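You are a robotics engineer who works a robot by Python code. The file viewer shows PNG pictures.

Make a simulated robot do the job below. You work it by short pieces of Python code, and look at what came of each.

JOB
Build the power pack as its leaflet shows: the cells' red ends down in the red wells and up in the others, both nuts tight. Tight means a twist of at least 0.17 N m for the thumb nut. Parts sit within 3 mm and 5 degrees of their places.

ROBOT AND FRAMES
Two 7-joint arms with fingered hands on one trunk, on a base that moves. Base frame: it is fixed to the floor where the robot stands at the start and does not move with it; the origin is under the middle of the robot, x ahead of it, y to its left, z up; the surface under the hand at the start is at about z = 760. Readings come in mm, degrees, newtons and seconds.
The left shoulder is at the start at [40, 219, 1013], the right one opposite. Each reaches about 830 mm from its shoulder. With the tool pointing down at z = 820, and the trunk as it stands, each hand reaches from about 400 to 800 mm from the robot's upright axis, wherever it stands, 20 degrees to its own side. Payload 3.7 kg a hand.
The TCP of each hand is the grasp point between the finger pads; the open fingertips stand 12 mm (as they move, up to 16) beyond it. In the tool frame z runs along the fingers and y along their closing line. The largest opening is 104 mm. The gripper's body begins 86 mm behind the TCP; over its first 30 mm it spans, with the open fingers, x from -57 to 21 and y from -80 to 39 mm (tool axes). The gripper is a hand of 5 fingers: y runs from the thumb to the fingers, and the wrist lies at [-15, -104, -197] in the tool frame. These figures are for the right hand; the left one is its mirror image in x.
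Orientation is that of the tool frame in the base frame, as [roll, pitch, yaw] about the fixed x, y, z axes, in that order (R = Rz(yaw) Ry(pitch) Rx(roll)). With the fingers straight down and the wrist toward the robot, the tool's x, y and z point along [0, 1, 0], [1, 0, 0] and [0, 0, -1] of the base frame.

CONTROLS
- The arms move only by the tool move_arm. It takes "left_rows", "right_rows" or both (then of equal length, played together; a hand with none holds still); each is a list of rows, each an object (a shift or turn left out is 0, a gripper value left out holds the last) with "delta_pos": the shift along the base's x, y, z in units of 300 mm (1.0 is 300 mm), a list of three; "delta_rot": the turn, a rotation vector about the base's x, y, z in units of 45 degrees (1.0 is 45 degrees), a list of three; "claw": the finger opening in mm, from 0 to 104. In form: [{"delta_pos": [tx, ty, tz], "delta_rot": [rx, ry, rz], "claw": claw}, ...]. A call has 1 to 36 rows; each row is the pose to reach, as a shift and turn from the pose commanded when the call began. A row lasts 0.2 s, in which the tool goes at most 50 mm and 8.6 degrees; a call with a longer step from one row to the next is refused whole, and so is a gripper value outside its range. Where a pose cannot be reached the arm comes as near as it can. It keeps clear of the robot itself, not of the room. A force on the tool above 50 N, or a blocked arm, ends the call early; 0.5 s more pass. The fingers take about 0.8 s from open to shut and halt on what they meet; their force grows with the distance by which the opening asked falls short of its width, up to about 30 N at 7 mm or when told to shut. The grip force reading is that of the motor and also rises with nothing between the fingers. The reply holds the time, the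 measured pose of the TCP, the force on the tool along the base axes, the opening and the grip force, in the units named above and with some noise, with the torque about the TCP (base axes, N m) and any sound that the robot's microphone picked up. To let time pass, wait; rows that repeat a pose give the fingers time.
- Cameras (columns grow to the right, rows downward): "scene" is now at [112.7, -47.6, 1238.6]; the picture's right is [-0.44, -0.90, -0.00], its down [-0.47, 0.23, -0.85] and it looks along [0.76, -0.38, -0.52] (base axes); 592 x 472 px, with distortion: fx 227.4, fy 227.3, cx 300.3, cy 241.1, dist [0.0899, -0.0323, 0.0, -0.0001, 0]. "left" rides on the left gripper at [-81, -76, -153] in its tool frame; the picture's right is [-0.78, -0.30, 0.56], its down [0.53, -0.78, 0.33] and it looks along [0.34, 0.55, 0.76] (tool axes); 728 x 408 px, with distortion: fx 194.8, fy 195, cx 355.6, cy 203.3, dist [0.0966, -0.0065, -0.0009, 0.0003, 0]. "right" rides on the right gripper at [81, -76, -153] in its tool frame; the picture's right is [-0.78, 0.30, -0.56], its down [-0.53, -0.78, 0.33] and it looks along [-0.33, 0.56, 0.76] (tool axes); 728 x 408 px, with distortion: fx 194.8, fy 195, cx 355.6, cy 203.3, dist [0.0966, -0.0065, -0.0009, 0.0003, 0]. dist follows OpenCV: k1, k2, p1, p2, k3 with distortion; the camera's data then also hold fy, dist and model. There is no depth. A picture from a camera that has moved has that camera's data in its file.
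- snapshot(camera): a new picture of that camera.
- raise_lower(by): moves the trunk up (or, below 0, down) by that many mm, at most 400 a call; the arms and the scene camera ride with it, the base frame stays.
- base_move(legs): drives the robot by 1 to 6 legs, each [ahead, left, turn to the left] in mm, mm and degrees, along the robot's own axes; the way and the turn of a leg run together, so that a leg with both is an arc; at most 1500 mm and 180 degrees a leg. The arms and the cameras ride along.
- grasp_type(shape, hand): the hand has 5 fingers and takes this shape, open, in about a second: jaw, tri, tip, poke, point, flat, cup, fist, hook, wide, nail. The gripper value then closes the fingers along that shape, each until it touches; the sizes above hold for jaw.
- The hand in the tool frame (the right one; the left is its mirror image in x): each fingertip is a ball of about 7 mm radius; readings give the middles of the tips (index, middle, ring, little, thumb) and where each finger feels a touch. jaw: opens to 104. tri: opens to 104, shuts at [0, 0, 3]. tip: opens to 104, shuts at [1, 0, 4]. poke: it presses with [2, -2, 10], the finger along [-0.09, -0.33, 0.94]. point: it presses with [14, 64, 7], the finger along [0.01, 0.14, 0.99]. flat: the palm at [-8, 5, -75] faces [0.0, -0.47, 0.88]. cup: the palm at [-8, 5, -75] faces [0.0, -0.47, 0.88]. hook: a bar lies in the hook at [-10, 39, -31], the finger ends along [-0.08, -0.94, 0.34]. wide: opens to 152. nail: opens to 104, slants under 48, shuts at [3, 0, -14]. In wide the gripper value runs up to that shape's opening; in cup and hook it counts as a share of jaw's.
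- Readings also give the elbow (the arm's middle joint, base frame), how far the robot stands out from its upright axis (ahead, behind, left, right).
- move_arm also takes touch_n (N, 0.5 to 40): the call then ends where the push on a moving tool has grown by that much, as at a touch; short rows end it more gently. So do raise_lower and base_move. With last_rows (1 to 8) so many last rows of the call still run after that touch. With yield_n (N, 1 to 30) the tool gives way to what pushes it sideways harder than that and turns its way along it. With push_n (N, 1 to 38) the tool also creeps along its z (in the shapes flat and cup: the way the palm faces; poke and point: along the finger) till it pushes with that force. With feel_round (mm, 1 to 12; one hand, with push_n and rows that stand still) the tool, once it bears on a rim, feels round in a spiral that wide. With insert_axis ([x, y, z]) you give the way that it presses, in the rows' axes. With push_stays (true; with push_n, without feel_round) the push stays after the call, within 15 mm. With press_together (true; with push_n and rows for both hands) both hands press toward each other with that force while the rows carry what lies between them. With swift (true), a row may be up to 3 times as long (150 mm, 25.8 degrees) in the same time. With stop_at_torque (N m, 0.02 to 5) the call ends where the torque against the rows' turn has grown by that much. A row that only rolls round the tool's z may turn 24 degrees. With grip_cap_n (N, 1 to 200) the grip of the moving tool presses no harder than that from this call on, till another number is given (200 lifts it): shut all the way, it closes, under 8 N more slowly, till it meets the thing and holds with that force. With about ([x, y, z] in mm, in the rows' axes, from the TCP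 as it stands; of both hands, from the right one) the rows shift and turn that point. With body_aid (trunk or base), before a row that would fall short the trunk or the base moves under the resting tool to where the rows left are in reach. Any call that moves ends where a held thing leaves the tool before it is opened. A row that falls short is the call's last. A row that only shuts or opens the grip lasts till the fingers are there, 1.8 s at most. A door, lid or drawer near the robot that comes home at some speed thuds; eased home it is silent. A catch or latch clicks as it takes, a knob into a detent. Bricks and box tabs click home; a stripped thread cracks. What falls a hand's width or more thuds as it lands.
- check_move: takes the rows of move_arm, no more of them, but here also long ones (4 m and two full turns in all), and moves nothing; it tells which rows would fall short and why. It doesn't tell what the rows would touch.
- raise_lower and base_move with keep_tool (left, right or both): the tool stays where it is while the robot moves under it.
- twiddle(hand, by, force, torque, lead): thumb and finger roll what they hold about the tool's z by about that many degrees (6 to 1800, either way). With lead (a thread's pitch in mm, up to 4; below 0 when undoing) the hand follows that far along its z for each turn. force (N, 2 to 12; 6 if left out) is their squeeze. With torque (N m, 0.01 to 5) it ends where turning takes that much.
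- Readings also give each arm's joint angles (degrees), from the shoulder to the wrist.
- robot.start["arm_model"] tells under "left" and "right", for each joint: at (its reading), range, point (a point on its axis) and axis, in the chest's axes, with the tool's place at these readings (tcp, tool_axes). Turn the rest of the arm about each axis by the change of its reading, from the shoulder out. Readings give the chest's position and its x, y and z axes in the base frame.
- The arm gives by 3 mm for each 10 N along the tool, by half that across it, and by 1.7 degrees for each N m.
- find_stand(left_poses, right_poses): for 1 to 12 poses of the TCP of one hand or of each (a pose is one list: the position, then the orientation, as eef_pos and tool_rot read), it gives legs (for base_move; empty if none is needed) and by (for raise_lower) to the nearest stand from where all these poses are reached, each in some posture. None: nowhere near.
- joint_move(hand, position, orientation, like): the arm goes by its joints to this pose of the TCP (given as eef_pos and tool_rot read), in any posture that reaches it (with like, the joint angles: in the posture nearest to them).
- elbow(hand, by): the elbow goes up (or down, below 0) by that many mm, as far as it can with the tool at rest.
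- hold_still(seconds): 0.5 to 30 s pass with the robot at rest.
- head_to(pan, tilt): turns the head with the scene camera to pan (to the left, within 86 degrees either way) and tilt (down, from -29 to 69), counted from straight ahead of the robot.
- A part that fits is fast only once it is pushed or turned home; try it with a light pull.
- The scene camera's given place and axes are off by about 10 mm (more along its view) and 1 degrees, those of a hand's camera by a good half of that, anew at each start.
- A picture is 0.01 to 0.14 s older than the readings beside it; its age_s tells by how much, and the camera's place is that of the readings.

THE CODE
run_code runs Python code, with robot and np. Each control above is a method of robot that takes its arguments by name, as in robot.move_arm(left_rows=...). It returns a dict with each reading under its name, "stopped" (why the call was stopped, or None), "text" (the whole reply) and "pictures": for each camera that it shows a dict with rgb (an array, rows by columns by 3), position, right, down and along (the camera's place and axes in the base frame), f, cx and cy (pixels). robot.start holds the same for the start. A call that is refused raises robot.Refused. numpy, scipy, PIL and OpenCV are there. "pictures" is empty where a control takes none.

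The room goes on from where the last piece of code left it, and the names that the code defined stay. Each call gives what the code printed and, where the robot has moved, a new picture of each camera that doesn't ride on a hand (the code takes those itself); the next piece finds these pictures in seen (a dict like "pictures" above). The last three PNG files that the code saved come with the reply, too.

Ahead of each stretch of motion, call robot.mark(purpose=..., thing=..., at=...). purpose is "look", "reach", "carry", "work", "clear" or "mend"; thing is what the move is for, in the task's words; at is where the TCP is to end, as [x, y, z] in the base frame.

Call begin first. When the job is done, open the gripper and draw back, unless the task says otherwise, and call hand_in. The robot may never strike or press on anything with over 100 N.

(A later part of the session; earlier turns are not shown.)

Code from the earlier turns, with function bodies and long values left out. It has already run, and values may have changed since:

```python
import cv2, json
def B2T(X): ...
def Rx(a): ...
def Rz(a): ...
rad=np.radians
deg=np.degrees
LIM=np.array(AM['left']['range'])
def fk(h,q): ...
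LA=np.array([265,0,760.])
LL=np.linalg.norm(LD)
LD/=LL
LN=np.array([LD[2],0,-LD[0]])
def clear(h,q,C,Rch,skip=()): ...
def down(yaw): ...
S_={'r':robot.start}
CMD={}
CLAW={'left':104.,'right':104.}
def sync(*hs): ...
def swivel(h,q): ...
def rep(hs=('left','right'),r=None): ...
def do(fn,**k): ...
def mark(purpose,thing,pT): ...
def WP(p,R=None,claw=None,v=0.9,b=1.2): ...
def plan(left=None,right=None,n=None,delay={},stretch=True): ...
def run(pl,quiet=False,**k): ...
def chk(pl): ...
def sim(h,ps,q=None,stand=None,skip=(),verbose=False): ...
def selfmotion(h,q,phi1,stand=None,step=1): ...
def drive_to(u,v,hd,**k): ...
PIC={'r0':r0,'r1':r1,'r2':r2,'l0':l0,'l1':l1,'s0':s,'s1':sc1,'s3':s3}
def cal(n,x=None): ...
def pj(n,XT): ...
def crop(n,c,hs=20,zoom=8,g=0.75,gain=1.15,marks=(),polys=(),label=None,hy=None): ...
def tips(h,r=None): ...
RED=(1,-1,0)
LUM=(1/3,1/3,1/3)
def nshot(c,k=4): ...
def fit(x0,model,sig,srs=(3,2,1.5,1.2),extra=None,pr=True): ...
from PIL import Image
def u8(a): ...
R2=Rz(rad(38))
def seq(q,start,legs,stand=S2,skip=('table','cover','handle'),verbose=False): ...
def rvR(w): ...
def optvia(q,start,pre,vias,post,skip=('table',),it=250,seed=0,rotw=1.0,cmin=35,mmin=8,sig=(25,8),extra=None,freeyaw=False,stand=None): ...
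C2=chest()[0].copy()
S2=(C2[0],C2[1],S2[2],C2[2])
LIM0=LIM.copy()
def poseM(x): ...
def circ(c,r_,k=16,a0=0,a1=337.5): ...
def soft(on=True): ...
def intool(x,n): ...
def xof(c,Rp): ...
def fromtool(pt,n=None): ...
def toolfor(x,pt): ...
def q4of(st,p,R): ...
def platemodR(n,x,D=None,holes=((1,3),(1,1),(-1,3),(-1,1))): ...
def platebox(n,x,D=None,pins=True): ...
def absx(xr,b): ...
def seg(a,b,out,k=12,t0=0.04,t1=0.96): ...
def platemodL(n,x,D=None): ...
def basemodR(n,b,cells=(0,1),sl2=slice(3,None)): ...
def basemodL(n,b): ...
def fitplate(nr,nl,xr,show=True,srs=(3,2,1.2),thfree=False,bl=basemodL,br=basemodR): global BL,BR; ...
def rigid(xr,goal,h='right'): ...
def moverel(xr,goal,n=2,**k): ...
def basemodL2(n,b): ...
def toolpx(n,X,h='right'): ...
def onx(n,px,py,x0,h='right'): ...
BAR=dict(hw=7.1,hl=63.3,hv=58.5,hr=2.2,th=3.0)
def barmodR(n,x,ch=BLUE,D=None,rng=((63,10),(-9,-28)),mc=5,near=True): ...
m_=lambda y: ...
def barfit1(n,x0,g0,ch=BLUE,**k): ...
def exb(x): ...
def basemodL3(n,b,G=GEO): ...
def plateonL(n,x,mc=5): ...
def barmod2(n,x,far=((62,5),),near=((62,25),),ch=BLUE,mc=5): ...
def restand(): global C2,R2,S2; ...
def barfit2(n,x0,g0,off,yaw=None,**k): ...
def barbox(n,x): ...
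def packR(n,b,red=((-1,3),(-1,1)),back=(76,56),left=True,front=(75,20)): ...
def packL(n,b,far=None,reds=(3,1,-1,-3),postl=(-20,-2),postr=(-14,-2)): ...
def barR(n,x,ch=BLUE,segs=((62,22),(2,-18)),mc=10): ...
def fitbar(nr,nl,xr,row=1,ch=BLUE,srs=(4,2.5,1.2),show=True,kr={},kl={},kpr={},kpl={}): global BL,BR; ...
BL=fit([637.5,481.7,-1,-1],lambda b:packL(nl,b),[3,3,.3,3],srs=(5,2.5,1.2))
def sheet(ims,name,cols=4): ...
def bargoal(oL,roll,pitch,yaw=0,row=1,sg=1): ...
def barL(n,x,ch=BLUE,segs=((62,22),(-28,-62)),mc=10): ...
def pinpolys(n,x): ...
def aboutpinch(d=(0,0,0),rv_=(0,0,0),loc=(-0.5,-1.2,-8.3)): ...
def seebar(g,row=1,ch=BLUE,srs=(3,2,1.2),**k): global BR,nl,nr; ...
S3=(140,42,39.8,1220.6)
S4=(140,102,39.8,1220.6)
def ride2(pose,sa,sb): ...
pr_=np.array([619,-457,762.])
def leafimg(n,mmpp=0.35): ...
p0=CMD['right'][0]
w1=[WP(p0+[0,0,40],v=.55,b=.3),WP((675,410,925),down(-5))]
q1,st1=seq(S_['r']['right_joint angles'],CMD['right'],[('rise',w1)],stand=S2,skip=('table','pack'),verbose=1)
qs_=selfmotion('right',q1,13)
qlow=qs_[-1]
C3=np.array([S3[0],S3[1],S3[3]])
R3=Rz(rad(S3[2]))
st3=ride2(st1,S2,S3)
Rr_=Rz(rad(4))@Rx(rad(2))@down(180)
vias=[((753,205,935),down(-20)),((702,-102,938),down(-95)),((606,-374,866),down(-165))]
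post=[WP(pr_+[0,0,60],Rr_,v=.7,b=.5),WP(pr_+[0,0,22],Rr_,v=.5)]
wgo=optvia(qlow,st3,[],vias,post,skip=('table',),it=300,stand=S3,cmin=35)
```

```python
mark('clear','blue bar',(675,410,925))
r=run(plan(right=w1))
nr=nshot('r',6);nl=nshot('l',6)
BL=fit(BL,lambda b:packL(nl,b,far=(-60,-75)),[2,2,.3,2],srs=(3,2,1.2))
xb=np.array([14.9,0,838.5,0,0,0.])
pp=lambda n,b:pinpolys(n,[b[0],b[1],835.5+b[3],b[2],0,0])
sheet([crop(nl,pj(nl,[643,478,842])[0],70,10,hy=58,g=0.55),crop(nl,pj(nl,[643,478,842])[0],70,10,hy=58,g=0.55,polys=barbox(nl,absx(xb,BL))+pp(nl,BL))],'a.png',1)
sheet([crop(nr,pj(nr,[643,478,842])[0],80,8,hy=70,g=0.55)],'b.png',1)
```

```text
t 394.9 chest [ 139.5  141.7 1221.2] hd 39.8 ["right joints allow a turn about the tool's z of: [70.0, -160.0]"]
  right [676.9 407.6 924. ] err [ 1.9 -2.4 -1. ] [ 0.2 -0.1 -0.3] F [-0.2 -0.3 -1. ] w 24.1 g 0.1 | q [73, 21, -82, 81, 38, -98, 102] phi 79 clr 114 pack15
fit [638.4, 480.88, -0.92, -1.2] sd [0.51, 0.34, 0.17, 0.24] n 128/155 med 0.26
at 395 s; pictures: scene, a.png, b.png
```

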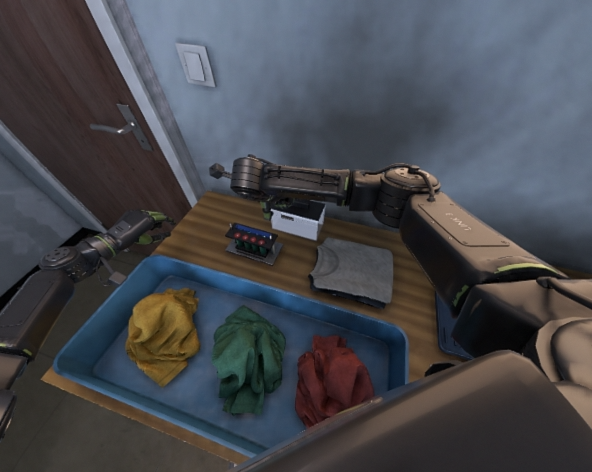

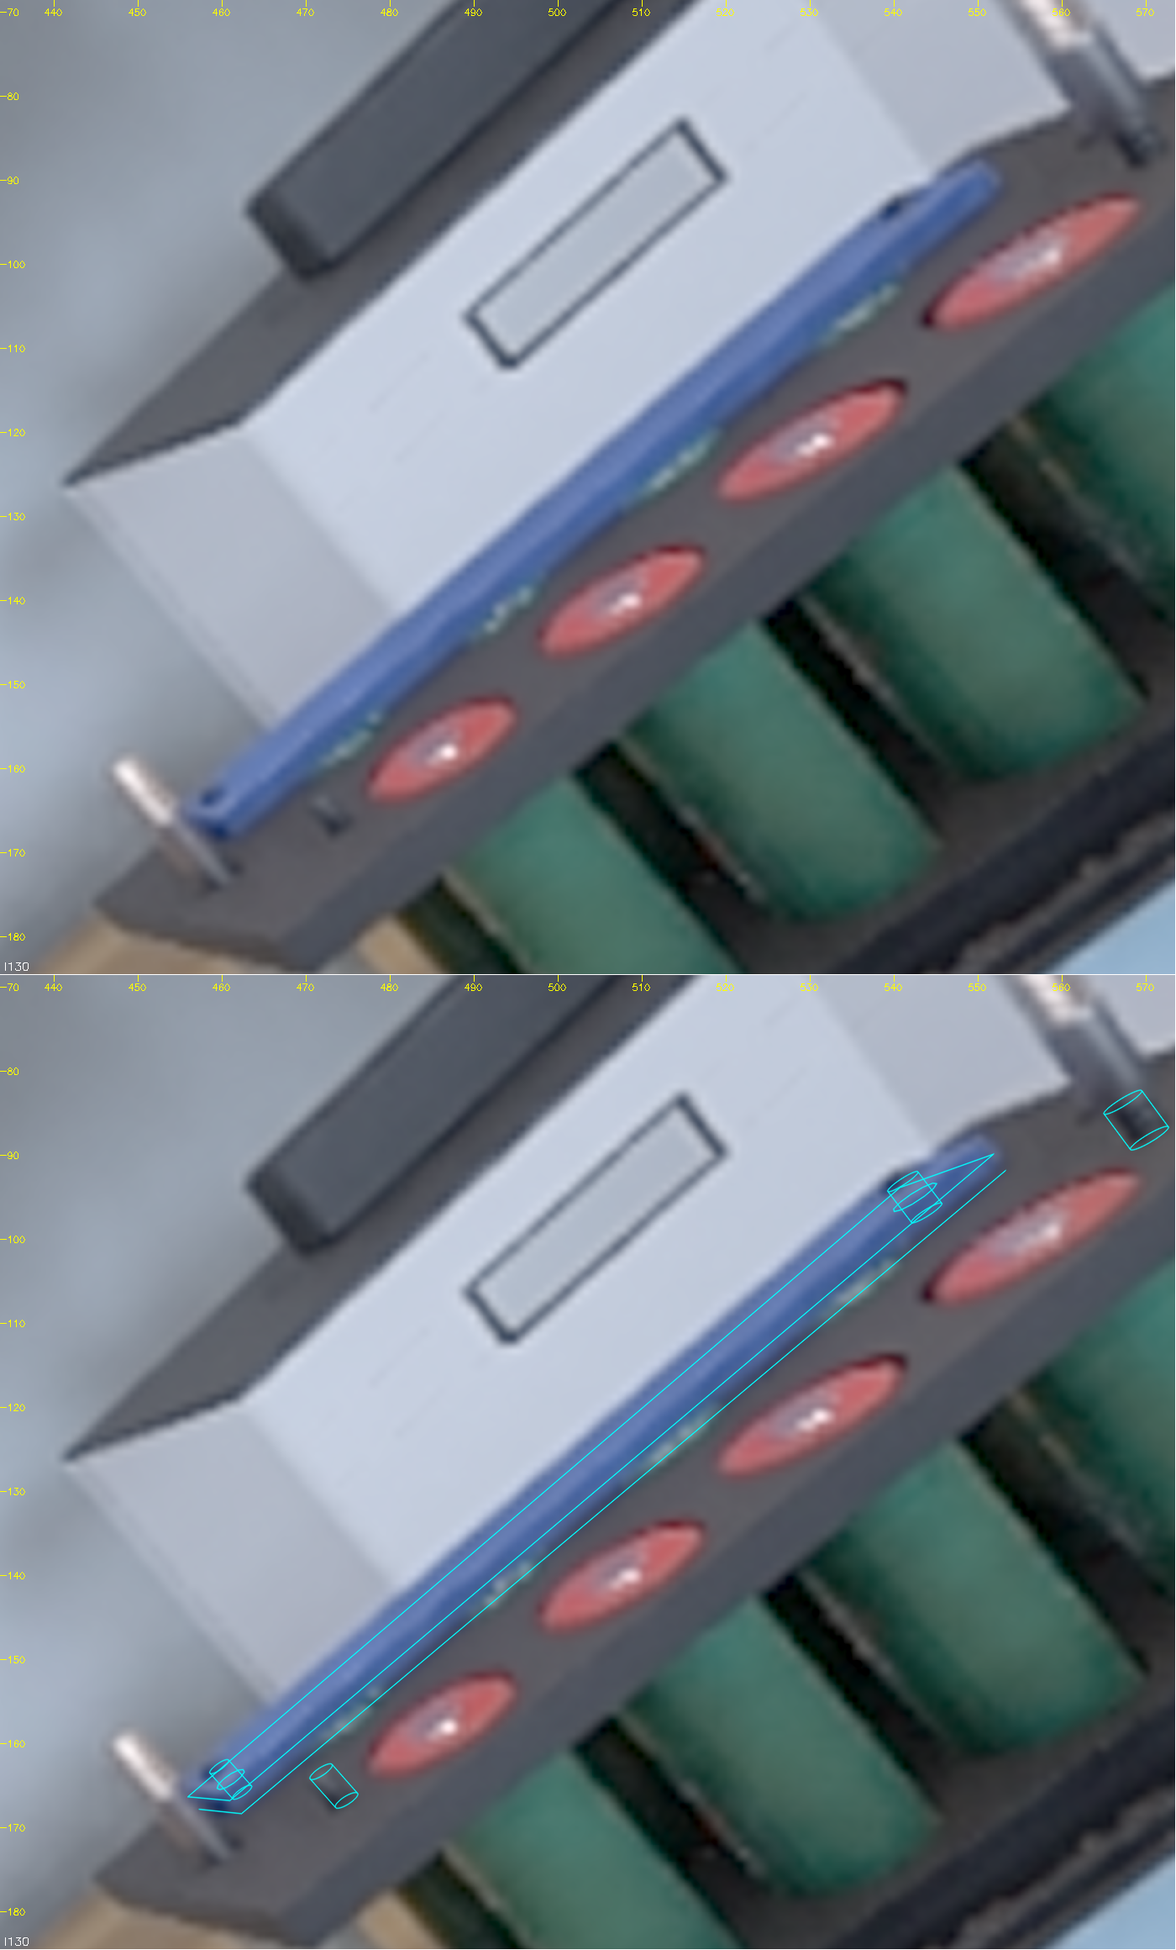

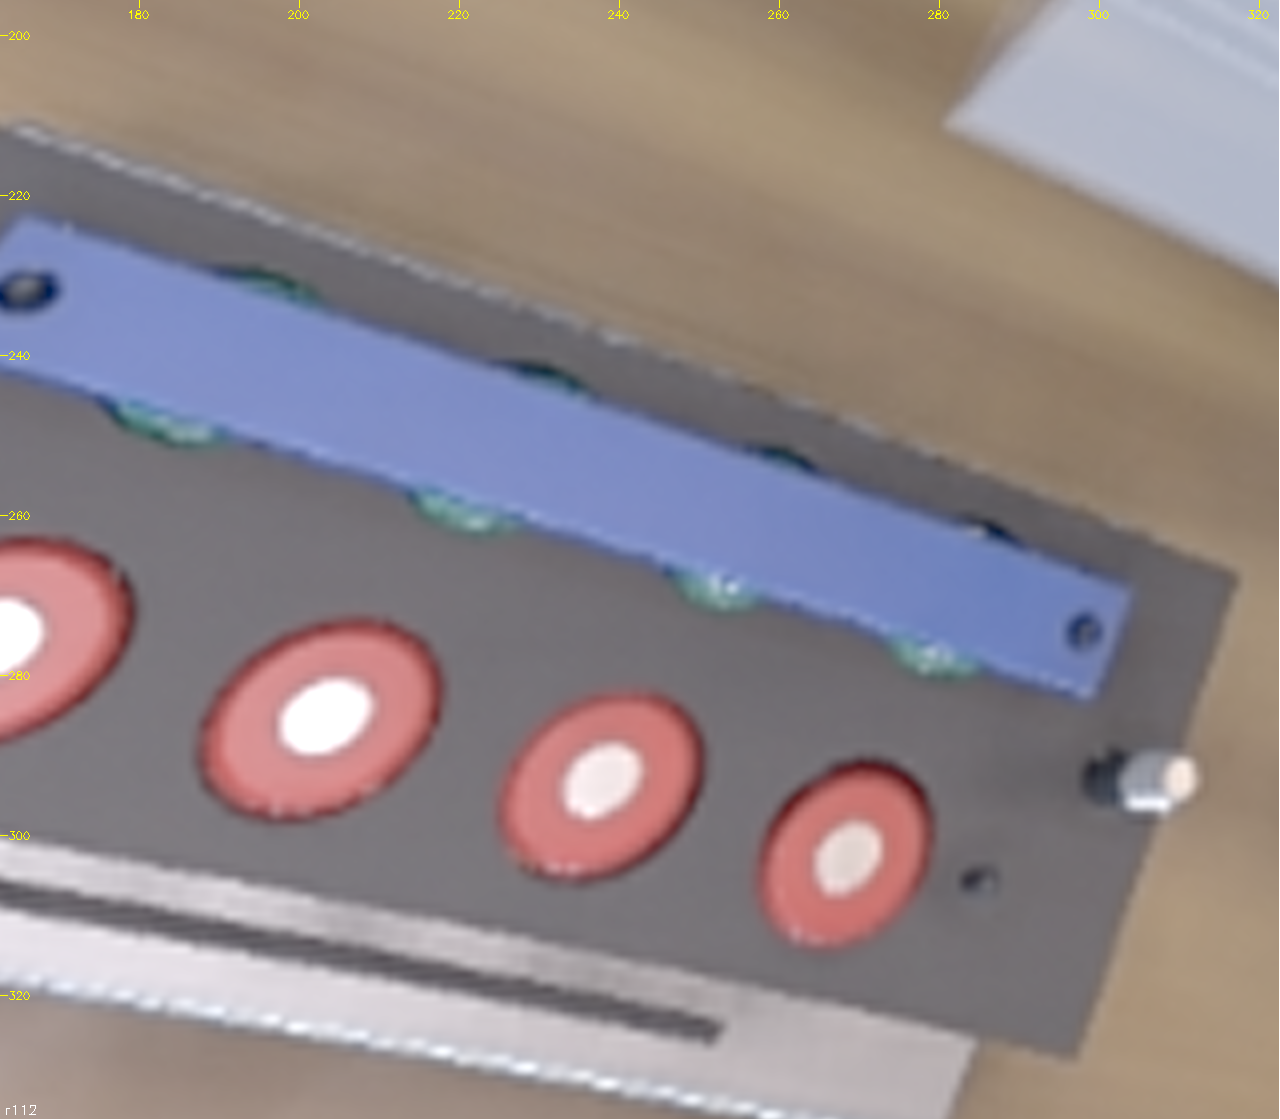

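```python
mark('reach','red bar',pr_)
r=drive_to(139,39,39.8);restand();rep()
print(S2)
```

```text
t 396.7 chest [ 138.2   40.5 1220.6] hd 39.7 []
  left [544.2 587.7 890.1] err [0. 0. 0.] [0. 0. 0.] F [-0.5 -0.3 -0.1] w 19.3 g 0.1 | q [46, 30, -45, 51, 134, -40, -99] phi 57 clr 28 bin14
  right [677.7 305.4 924. ] err [0. 0. 0.] [0. 0. 0.] F [-0.1 -0.3  0. ] w 24.1 g 0.0 | q [73, 21, -82, 81, 38, -97, 102] phi 79 clr 101 leaf1
(np.float64(138.15989709094515), np.float64(40.48509399543796), np.float64(39.67421110202779), np.float64(1220.6))
at 397 s; pictures: scene
```

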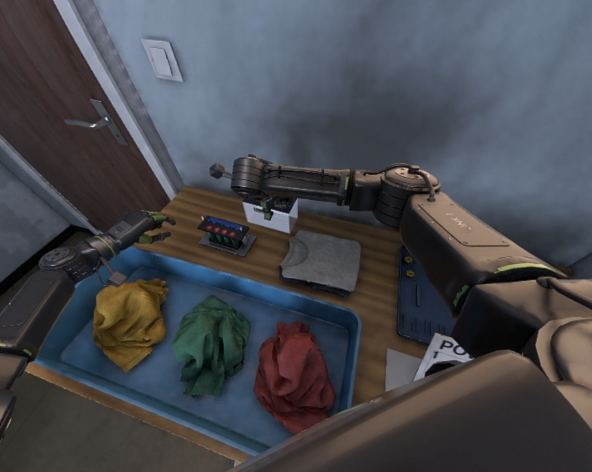

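```python
q0=np.array(S_['r']['right_joint angles']);qs_=selfmotion('right',q0,13)
dz=fk('right',qs_[-1])[3][2]-fk('right',q0)[3][2];print(dz,min(clear('right',q,C2,R2,('table',))[0] for q in qs_))
r=do('elbow',hand='right',by=float(dz-3));sync('right');rep(('right',))
pl=plan(right=wgo);sim('right',pl['right'],skip=('table',),verbose=3);chk(pl)
```

```text
-139.29153890052228 38.15352703081727
t 398.6 chest [ 139.8   43.1 1220.4] hd 39.7 []
  right [675.5 307.3 924.3] err [0. 0. 0.] [0. 0. 0.] F [ 0.1 -0.   0.4] w 24.1 g 0.0 | q [41, -2, -24, 81, -20, -104, 59] phi 14 clr 43 leaf2
    0 [684.3 298.5 924.6] [  42   -2  -24   81  -20 -105   59] phi 15 42 leaf2 err 0.1
    3 [739.3 202.8 927.8] [  41   -4   -6   78  -40 -107   52] phi 1 45 leaf2 err 0.0
    6 [727.6 102.5 930.9] [  37  -13   12   87  -66 -107   50] phi -18 42 bin5 err 0.0
    9 [715.5   2.5 933.9] [  38  -15   27   92  -81 -107   55] phi -28 44 bin5 err 0.0
    12 [701.6 -95.6 934.2] [  41  -11   42   93  -91 -107   62] phi -35 47 wall16 err 0.0
    15 [ 676.2 -180.   915.5] [  45   -5   59   91  -96 -107   72] phi -43 43 wall16 err 0.0
    18 [ 649.1 -262.4  894.3] [  50    6   76   84  -99 -106   83] phi -50 39 leaf2 err 0.0
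    21 [ 622.  -344.8  873. ] [  53   24   92   71 -101 -107   98] phi -60 50 leaf2 err 0.0
    24 [ 618.2 -446.9  824.7] [  46   44  107   51  -91 -100  112] phi -62 55 rwall16 err 0.0
 sim right 27 rows: clr 39 leaf2 @18 lim 1@6 err 0.1 dq 12 end [40, 47, 113, 40, -88, -96, 119] phi -62
27 rows; every row is in reach
at 399 s; pictures: scene
```

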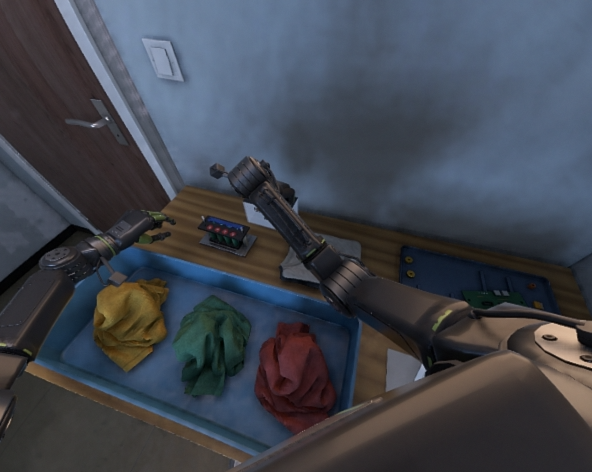

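```python
rows=pl['right']
r=run({'right':rows[:15]})
n=nshot('r',6);Image.fromarray(u8(PIC[n]['rgb'])).resize((1456,816),Image.LANCZOS).save('a.png')
sim('right',rows[15:],skip=('table',),verbose=2)
```

```text
t 402.8 chest [ 138.4   41.7 1220.2] hd 39.7 ["right joints allow a turn about the tool's z of: [100.0, -130.0]"]
  right [ 685.7 -154.8  920.8] err [ 0.5 -2.2 -1.8] [-0.3  0.2 -0.1] F [ 0.3 -0.4 -0.3] w 24.1 g 0.0 | q [38, -3, 45, 92, -87, -115, 68] phi -29 clr 23 leaf2
    0 [ 676.2 -180.   915.5] [  44   -4   57   90  -94 -108   72] phi -40 39 leaf2 err 0.0
    2 [ 658.1 -234.9  901.4] [  47    2   69   86  -96 -108   79] phi -45 34 leaf2 err 0.0
    4 [ 640.1 -289.9  887.2] [  50   12   79   80  -98 -108   88] phi -50 34 leaf2 err 0.0
    6 [ 622.  -344.8  873. ] [  52   24   90   71  -99 -108   98] phi -57 45 leaf2 err 0.0
    8 [ 615.8 -417.5  842.8] [  48   38  101   57  -92 -105  108] phi -59 53 leaf2 err 0.1
    10 [ 619.  -457.   796.4] [ 41  46 110  43 -87 -98 117] phi -60 44 rwall16 err 0.1
 sim right 12 rows: clr 33 leaf2 @3 lim 0@0 err 0.1 dq 12 end [39, 47, 112, 40, -86, -97, 119] phi -61
at 403 s; pictures: scene, a.png
```

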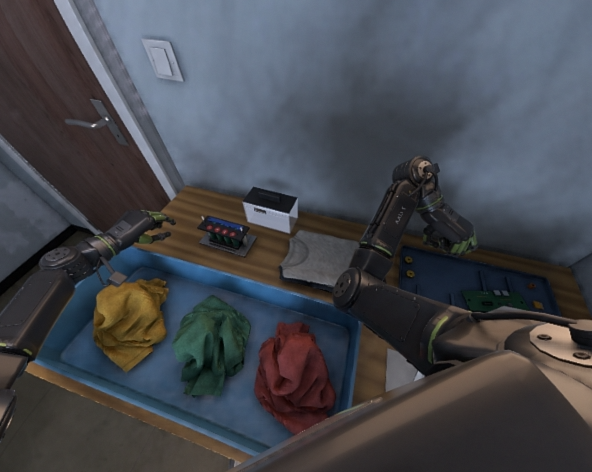

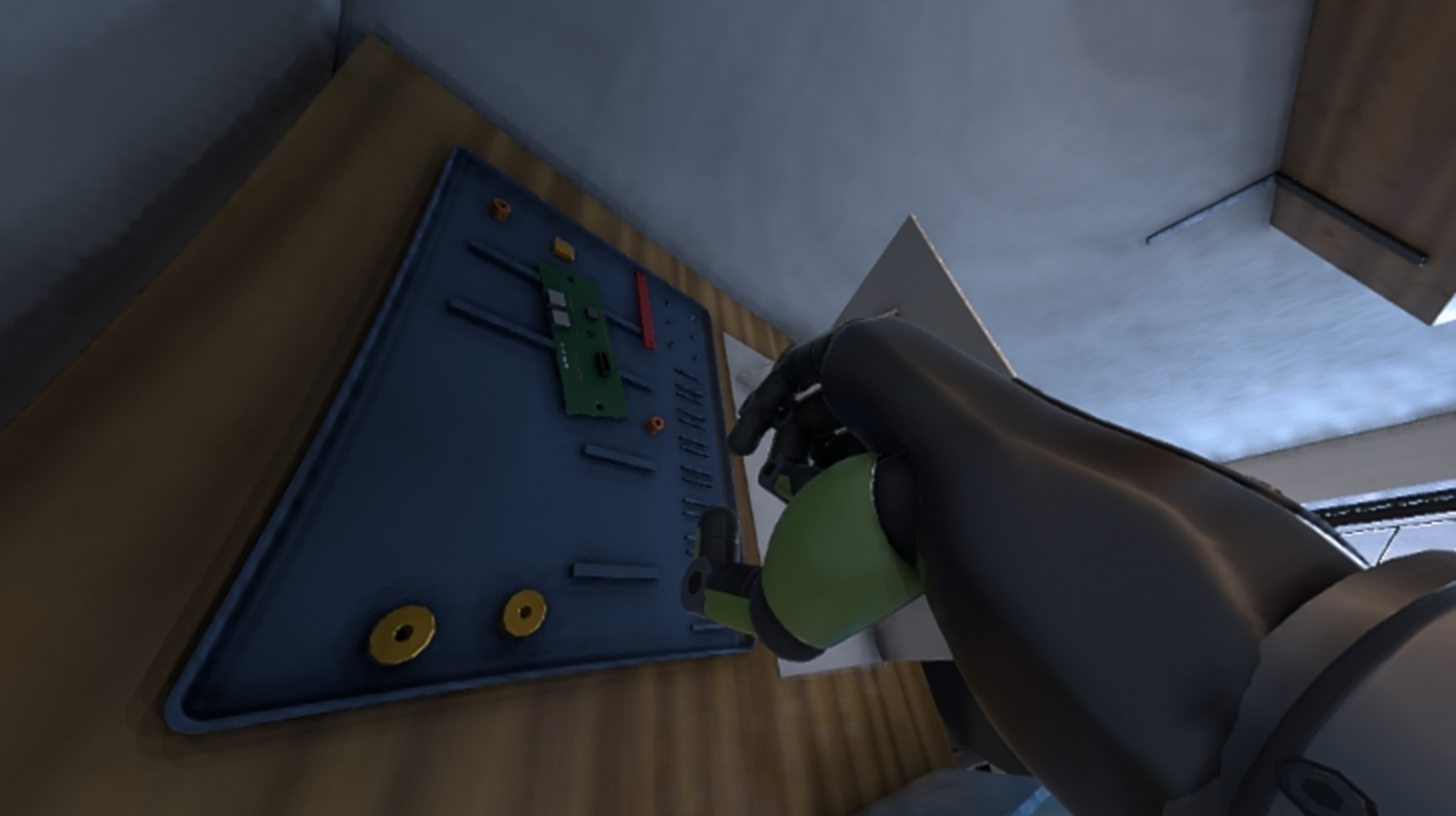

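```python
print(LIM0.tolist(),LIM.tolist())
print(S_['r']['right_joint angles'],S_['r']['right_elbow'],B2T(S_['r']['right_elbow']))
Lsave=LIM.copy();LIM[:]=LIM0
sim('right',rows[15:],skip=('table',),verbose=1)
LIM[:]=Lsave
```

```text
[[-66.0, 170.0], [-23.0, 147.0], [-147.0, 147.0], [2.0, 144.0], [-164.0, 164.0], [-115.0, 115.0], [-172.0, 172.0]] [[-59.5, 163.5], [-16.5, 140.5], [-140.5, 140.5], [8.5, 137.5], [-157.5, 157.5], [-108.5, 108.5], [-165.5, 165.5]]
[38.1, -2.6, 44.9, 91.8, -87.1, -114.9, 68.3] [436.3, -170.4, 977.3] [467.5  28.3 977.3]
    0 [ 676.2 -180.   915.5] [  40   -1   51   90  -88 -115   72] phi -32 21 leaf2 err 0.0
    1 [ 667.2 -207.5  908.4] [  41    2   57   89  -89 -115   75] phi -34 19 leaf2 err 0.0
    2 [ 658.1 -234.9  901.4] [  42    5   62   86  -90 -115   79] phi -36 16 leaf2 err 0.0
    3 [ 649.1 -262.4  894.3] [  43    9   68   84  -90 -115   83] phi -39 15 leaf2 err 0.0
    4 [ 640.1 -289.9  887.2] [  44   13   73   80  -91 -115   87] phi -41 17 leaf2 err 0.0
    5 [ 631.1 -317.3  880.1] [  45   18   79   76  -91 -115   92] phi -44 22 leaf2 err 0.0
    6 [ 622.  -344.8  873. ] [  46   24   84   71  -91 -114   97] phi -47 30 leaf2 err 0.0
    7 [ 615.3 -379.7  860.9] [  44   31   90   64  -88 -114  104] phi -48 36 leaf2 err 0.1
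    8 [ 615.8 -417.5  842.8] [  42   37   95   57  -84 -110  109] phi -49 41 leaf2 err 0.0
    9 [ 618.2 -446.9  824.7] [  40   42  100   51  -80 -106  112] phi -50 43 leaf2 err 0.0
    10 [ 619.  -457.   796.4] [  36   45  105   43  -78 -102  117] phi -51 41 leaf2 err 0.1
    11 [ 619. -457.  784.] [  35   46  106   40  -77 -100  119] phi -51 39 leaf2 err 0.0
 sim right 12 rows: clr 15 leaf2 @3 lim 0@0 err 0.1 dq 7 end [35, 46, 106, 40, -77, -100, 119] phi -51
at 403 s; pictures: none, as the robot has not moved
```

```python
soft(False)
q0=np.array(S_['r']['right_joint angles'])
vias=[((650,-255,897),Rz(0)@rows[18][1]),((612,-375,865),rows[22][1])]
w2=optvia(q0,CMD['right'],[],vias,post,skip=('table',),it=300,stand=S2,cmin=32,mmin=0)
seq(q0,CMD['right'],[('go',w2)],stand=S2,skip=('table',),verbose=1)
soft(True)
seq(q0,CMD['right'],[('go',w2)],stand=S2,skip=('table',));
```

```text
cost 13.7 rows 14 clr 33 m 0 err 0.1 dq 8 ([35, 45, 106, 40, -77, -100, 119], -51) [[665, -139, 961, 5, 1, 25], [667, -369, 860, 1, -6, -5]]
go          0 [ 679.7 -148.8  933.2] [  41   -4   47   93  -90 -115   67] phi -32 33 leaf2 err 0.0
    1 [ 668.7 -147.9  951.3] [  46   -6   52   94  -96 -115   65] phi -39 49 leaf2 err 0.0
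    2 [ 665.6 -170.7  946.7] [  49   -3   58   93  -97 -115   69] phi -42 49 leaf2 err 0.0
    3 [ 665.8 -199.7  934. ] [  49    1   63   90  -96 -115   74] phi -43 43 leaf2 err 0.0
    4 [ 666.1 -228.7  921.3] [  50    6   68   86  -94 -115   80] phi -45 40 leaf2 err 0.0
    5 [ 666.3 -257.7  908.6] [  51   11   73   81  -93 -115   86] phi -47 39 leaf2 err 0.0
    6 [ 666.6 -286.7  895.9] [  51   17   77   75  -91 -114   93] phi -49 41 leaf2 err 0.0
    7 [ 666.8 -315.7  883.2] [  52   23   82   69  -89 -114  100] phi -51 46 leaf2 err 0.1
    8 [ 666.5 -345.6  870.1] [  51   30   87   61  -86 -114  108] phi -52 47 wall12 err 0.0
    9 [ 656.4 -385.   853. ] [  48   37   92   54  -84 -112  114] phi -53 55 leaf2 err 0.1
    10 [ 639.9 -419.   838.3] [  44   41   96   52  -82 -109  114] phi -52 50 leaf2 err 0.0
    11 [ 624.6 -446.9  824.1] [  40   43  101   50  -80 -105  114] phi -51 46 leaf2 err 0.0
    12 [ 619.  -457.   796.5] [  36   45  105   44  -78 -102  117] phi -51 41 leaf2 err 0.0
    13 [ 619. -457.  784.] [  35   45  106   40  -77 -100  119] phi -51 40 leaf2 err 0.0
 sim right 14 rows: clr 33 leaf2 @0 lim 0@0 err 0.1 dq 8 end [35, 45, 106, 40, -77, -100, 119] phi -51
go       sim right 14 rows: clr 44 rwall16 @13 lim 0@0 err 0.0 dq 9 end [40, 46, 112, 40, -87, -97, 119] phi -62
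at 403 s; pictures: none, as the robot has not moved
```

```python
soft(False)
yaw_now=deg(np.arctan2(CMD['right'][1][1,1],CMD['right'][1][0,1]));print(yaw_now)
for v1,y1,v2,y2 in [((678,-205,945),-115,(668,-365,868),-162),((682,-215,945),-118,(668,-370,868),-165),((690,-230,935),-122,(668,-375,865),-168),((680,-190,945),-112,(668,-365,868),-162)]:
    w2=[WP(v1,Rx(rad(0))@down(y1)),WP(v2,down(y2))]+post
    seq(q0,CMD['right'],[('go',w2)],stand=S2,skip=('table',))
soft(True)
```

```text
-107.60193545810432
go       sim right 14 rows: clr 10 leaf2 @5 lim 0@0 err 0.1 dq 7 end [31, 45, 100, 40, -69, -104, 120] phi -42
go       sim right 14 rows: clr 12 leaf2 @4 lim 0@0 err 0.1 dq 7 end [31, 45, 101, 40, -69, -103, 120] phi -43
go       sim right 14 rows: clr 13 leaf2 @4 lim 0@0 err 0.1 dq 7 end [31, 45, 101, 40, -69, -103, 120] phi -43
go       sim right 14 rows: clr 10 leaf2 @5 lim 0@0 err 0.1 dq 8 end [31, 45, 100, 40, -69, -103, 120] phi -42
at 403 s; pictures: none, as the robot has not moved
```

```python
soft(False)
def mono(ps,qs):
    P_=np.array([CMD['right'][0]]+[a[0] for a in ps]);dv=np.diff(P_[:,1]);return np.maximum(0,dv[:8]+12).sum()*0.4+np.maximum(0,P_[:,2].max()-945)*0.3
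vias=[((672,-205,935),rvR((-5,5,0))@rows[15][1]),((660,-365,865),rows[22][1])]
best_=None
for sd in (0,1):
    w2=optvia(q0,CMD['right'],[],vias,post,skip=('table',),it=300,stand=S2,cmin=32,mmin=0,extra=mono,seed=sd,rotw=.5)
    globals()['w2_%d'%sd]=w2
seq(q0,CMD['right'],[('go',w2_0)],stand=S2,skip=('table',),verbose=1)
soft(True)
```

```text
cost 18.0 rows 15 clr 25 m 0 err 0.1 dq 8 ([32, 45, 102, 40, -72, -103, 120], -45) [[681, -203, 953, 9, 1, 0], [697, -349, 847, -6, -16, -4]]
cost 17.5 rows 14 clr 25 m 0 err 0.0 dq 8 ([39, 46, 111, 40, -85, -97, 119], -60) [[669, -194, 950, 8, 0, 0], [658, -388, 880, 13, -6, -5]]
go          0 [ 684.3 -163.2  929. ] [  40   -2   47   91  -89 -115   67] phi -30 25 leaf2 err 0.0
    1 [ 682.5 -190.7  941.7] [  44    2   53   89  -92 -115   64] phi -34 28 leaf2 err 0.0
    2 [ 682.8 -218.9  940.7] [  47    6   58   85  -93 -115   67] phi -37 26 wall16 err 0.0
    3 [ 684.7 -236.8  928. ] [  47    9   62   83  -91 -115   74] phi -38 27 wall16 err 0.0
    4 [ 686.6 -254.6  915.2] [  47   11   65   80  -89 -115   82] phi -39 29 leaf2 err 0.0
    5 [ 688.6 -272.3  902.5] [  48   14   69   77  -86 -114   89] phi -41 30 leaf2 err 0.0
    6 [ 690.5 -290.   889.7] [  48   17   72   74  -84 -113   97] phi -43 32 leaf2 err 0.0
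    7 [ 692.5 -307.8  876.9] [  48   20   76   71  -81 -112  104] phi -44 35 leaf2 err 0.0
    8 [ 694.4 -325.5  864.1] [  49   23   80   68  -79 -111  112] phi -46 38 leaf2 err 0.0
    9 [ 688.2 -354.   849. ] [  47   28   84   64  -76 -109  118] phi -48 41 leaf2 err 0.0
    10 [ 666.9 -390.7  837.5] [  44   33   89   60  -75 -108  117] phi -47 40 leaf2 err 0.0
    11 [ 646.5 -419.   830.8] [  41   37   93   57  -74 -108  115] phi -46 39 leaf2 err 0.0
    12 [ 626.7 -446.4  822.7] [  37   42   97   51  -74 -107  114] phi -45 38 leaf2 err 0.0
    13 [ 619.  -457.   796.4] [  33   44  101   44  -72 -104  118] phi -45 35 leaf3 err 0.1
    14 [ 619. -457.  784.] [  32   45  102   40  -72 -103  120] phi -45 33 leaf3 err 0.0
 sim right 15 rows: clr 25 leaf2 @0 lim 0@0 err 0.1 dq 8 end [32, 45, 102, 40, -72, -103, 120] phi -45
at 403 s; pictures: none, as the robot has not moved
```

```python
soft(False);pl=plan(right=w2_1);sim('right',pl['right'],skip=('table',),verbose=2);soft(True);chk(pl)
r=run(pl)
n=nshot('r',6);print(n,tips('right').round(1))
RB=[[614.3,-387.7,776],[622.3,-505.6,767]]
sheet([crop(n,pj(n,[618,-447,772])[0],110,6,hy=80,g=0.5,gain=1.3,polys=[pj(n,RB)])],'a.png',1)
```

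```text
0 [ 681.2 -162.5  929.1] [  40   -2   47   92  -89 -115   66] phi -30 26 leaf2 err 0.0
    2 [ 667.5 -216.4  941.5] [  46    4   59   89  -95 -115   64] phi -38 31 leaf2 err 0.0
    4 [ 664.7 -265.2  924.1] [  51   13   71   81  -95 -115   73] phi -45 38 leaf2 err 0.0
    6 [ 661.9 -314.1  906.7] [  54   24   82   70  -94 -115   85] phi -53 47 wall12 err 0.0
    8 [ 659.1 -362.9  889.3] [  57   38   93   55  -94 -115   98] phi -62 51 wall12 err 0.0
    10 [ 636.3 -426.2  848.1] [  49   46  103   48  -89 -108  110] phi -62 61 rwall16 err 0.0
    12 [ 619.  -457.   796.5] [ 41  46 110  43 -86 -99 117] phi -60 44 rwall16 err 0.0
 sim right 14 rows: clr 26 leaf2 @0 lim 0@0 err 0.0 dq 8 end [39, 46, 111, 40, -85, -97, 119] phi -60
14 rows; every row is in reach
t 406.5 chest [ 140.2   40.  1220.8] hd 39.7 ["right joints allow a turn about the tool's z of: [20.0, -260.0]"]
  right [ 619. -457.  784.] err [-0. -0.  0.] [ 0.2 -0.1  0.1] F [-0.5  0.2 -0.6] w 24.1 g 0.0 | q [47, 49, 122, 41, -102, -91, 118] phi -78 clr 43 rwall16
r114 [[ 599.6 -460.6  796.3]
 [ 622.3 -450.2  832.7]
 [ 623.9 -433.9  840.5]
 [ 626.1 -422.   847.2]
 [ 639.  -458.5  799.1]]
at 407 s; pictures: scene, a.png
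```

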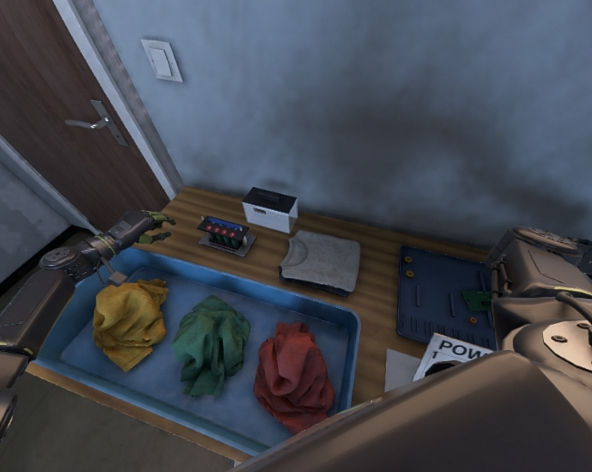

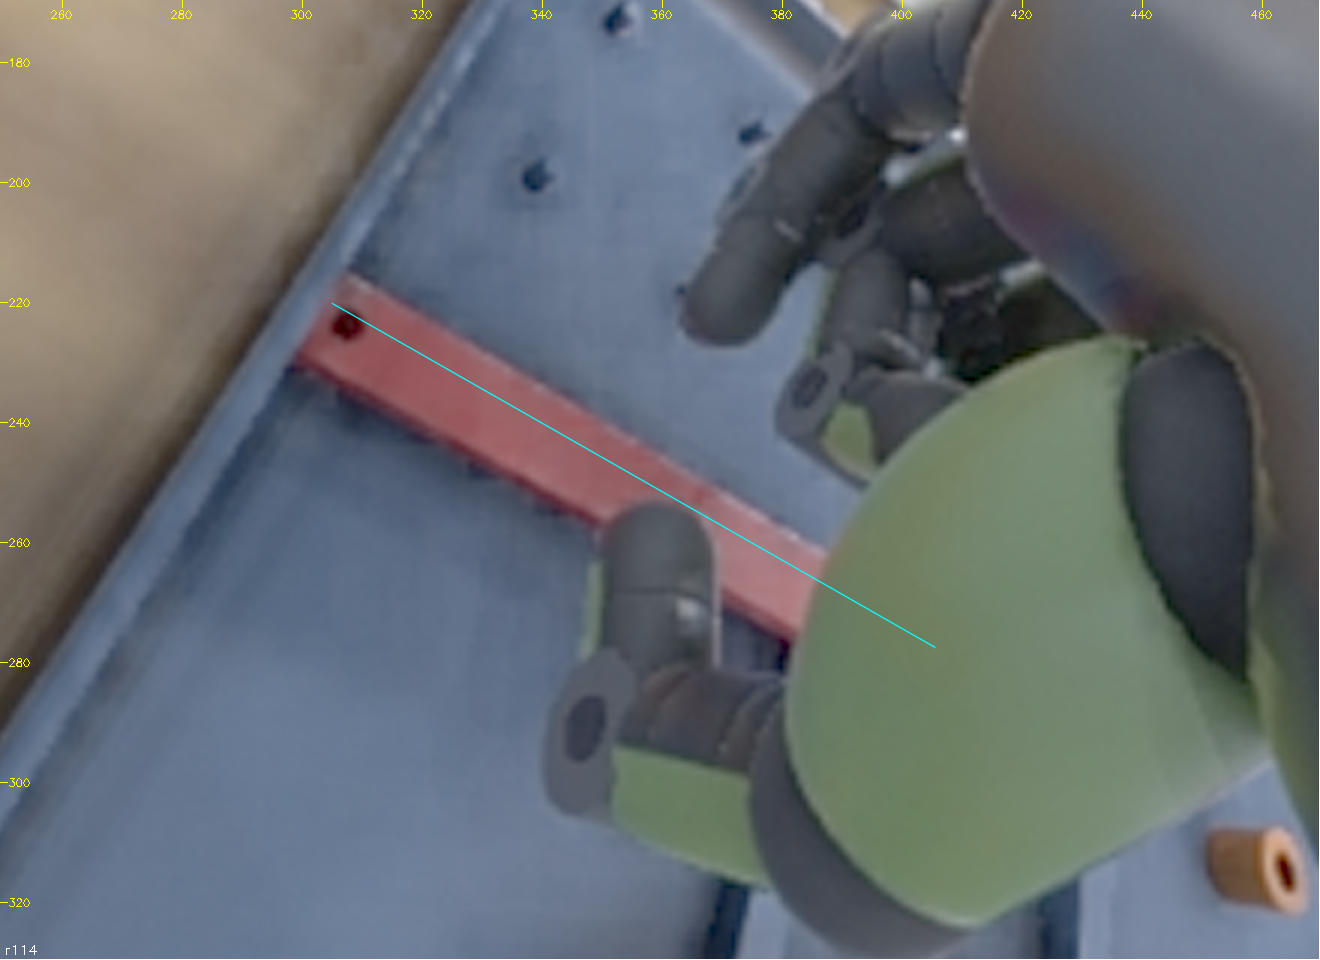

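```python
def redmod(n,x,rng=((60,-18),),hole=(1,),ends=(),mc=5):
    c,R=poseM(x);T=lambda X:c+X@R.T;o=[];hw=BAR['hw'];cam=R.T@(B2T(cal(n)['position'])-c)
    def add(s,ch_,pol,mc_): o.append((n,T(s[0]),T(s[1]),ch_,pol,mc_))
    for sgn,(a,b) in zip((1,-1),rng):
        near=(cam[0]*sgn>hw)
        add(seg([sgn*hw,a,-BAR['th']*near],[sgn*hw,b,-BAR['th']*near],[sgn,0,0],18),RED,1,mc)
    for s in hole: add(circ([0,s*BAR['hv'],0],BAR['hr'],10,0,324),LUM,-1,mc)
    for s in ends: add(seg([hw,s*BAR['hl'],0],[-hw,s*BAR['hl'],0],[0,s,0],7,.12,.88),RED,1,mc)
    return o
BAR['th']=3.6
x0=np.array([620,-445,771.5,184,-4.5,0])
xr_=fit(x0,lambda x:redmod('r114',x,rng=((58,-22),(58,5))),[4,4,1.5,3,1,2],srs=(5,3,1.5,1.2))
x13=fit(xr_,lambda x:redmod('r113',x,rng=((58,-58),(58,-58)),hole=(),ends=(-1,)),[6,6,1.5,3,1,2],srs=(4,3,1.5,1.2))
sheet([crop('r114',pj('r114',[618,-457,772])[0],70,9,hy=50,g=0.5,gain=1.3,polys=barbox('r114',xr_)),crop('r113',pj('r113',[618,-447,772])[0],40,14,hy=30,g=0.5,gain=1.3,polys=barbox('r113',x13))],'a.png',1)
print(intool(xr_,'r114')[0])
```

```text
fit [619.2, -444.12, 769.59, 182.86, -4.98, 1.06] sd [0.58, 0.35, 1.22, 0.51, 0.96, 1.83] n 46/46 med 0.19
fit [615.29, -443.53, 769.78, 182.78, -4.92, 0.71] sd [1.08, 2.04, 1.41, 0.94, 0.94, 1.71] n 43/43 med 0.07
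[-12.3  -1.1  14.9]
at 407 s; pictures: a.png
```

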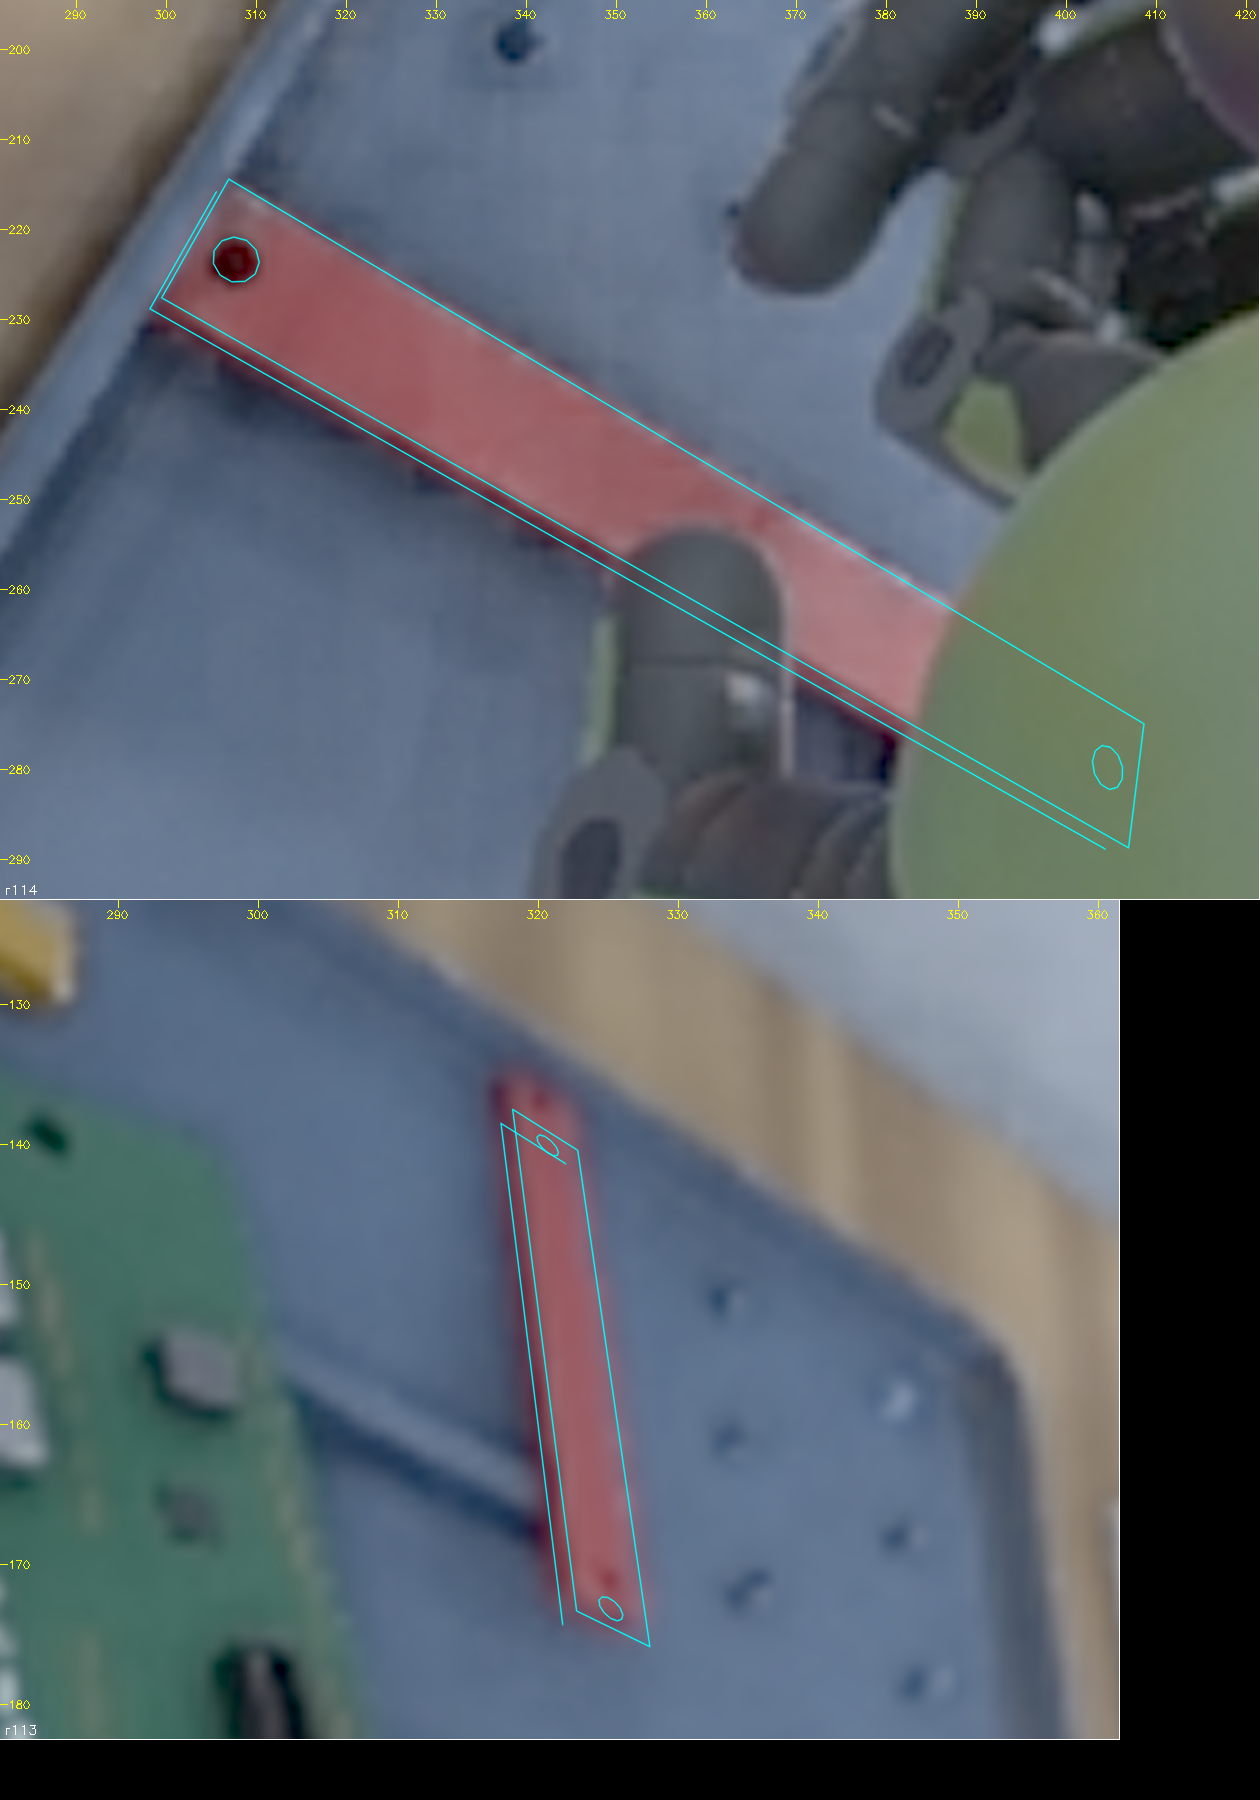

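```python
Rg=Rz(rad(3))@Rx(rad(2))@down(180)
pg=np.array([619.0,-455.8,760.5])
r=run(plan(right=[WP(pg+[0,0,9],Rg,v=.35,b=.1),WP(pg,Rg,v=.15)]),touch_n=3)
n=nshot('r',6);print(tips('right').round(1))
xg=fit(xr_,lambda x:redmod(n,x,rng=((58,-12),(58,22))),[3,3,2,2,1,2],srs=(4,3,1.5,1.2));print(intool(xg,n)[0])
sheet([crop(n,pj(n,[618,-467,772])[0],75,9,hy=55,g=0.5,gain=1.3,polys=barbox(n,xg))],'a.png',1)
```

```text
t 407.8 chest [ 140.2   39.9 1220.8] hd 39.7 ["right joints allow a turn about the tool's z of: [10.0, -250.0]"]
  right [ 619.1 -457.4  759.9] err [ 0.1 -1.6 -0.6] [0.3 0.2 0. ] F [-0.3  0.3 -0.1] w 24.1 g 0.1 | q [41, 50, 126, 33, -100, -91, 124] phi -76 clr 43 rwall16
[[ 599.6 -460.6  772.3]
 [ 622.8 -450.8  808.6]
 [ 624.8 -434.4  816.4]
 [ 627.2 -422.7  823.1]
 [ 639.1 -459.3  774.9]]
fit [618.41, -446.14, 767.73, 182.84, -5.23, 1.55] sd [0.78, 0.42, 1.4, 0.57, 0.93, 1.8] n 46/46 med 0.18
[-11.6   0.1  -7.4]
at 408 s; pictures: scene, a.png
```

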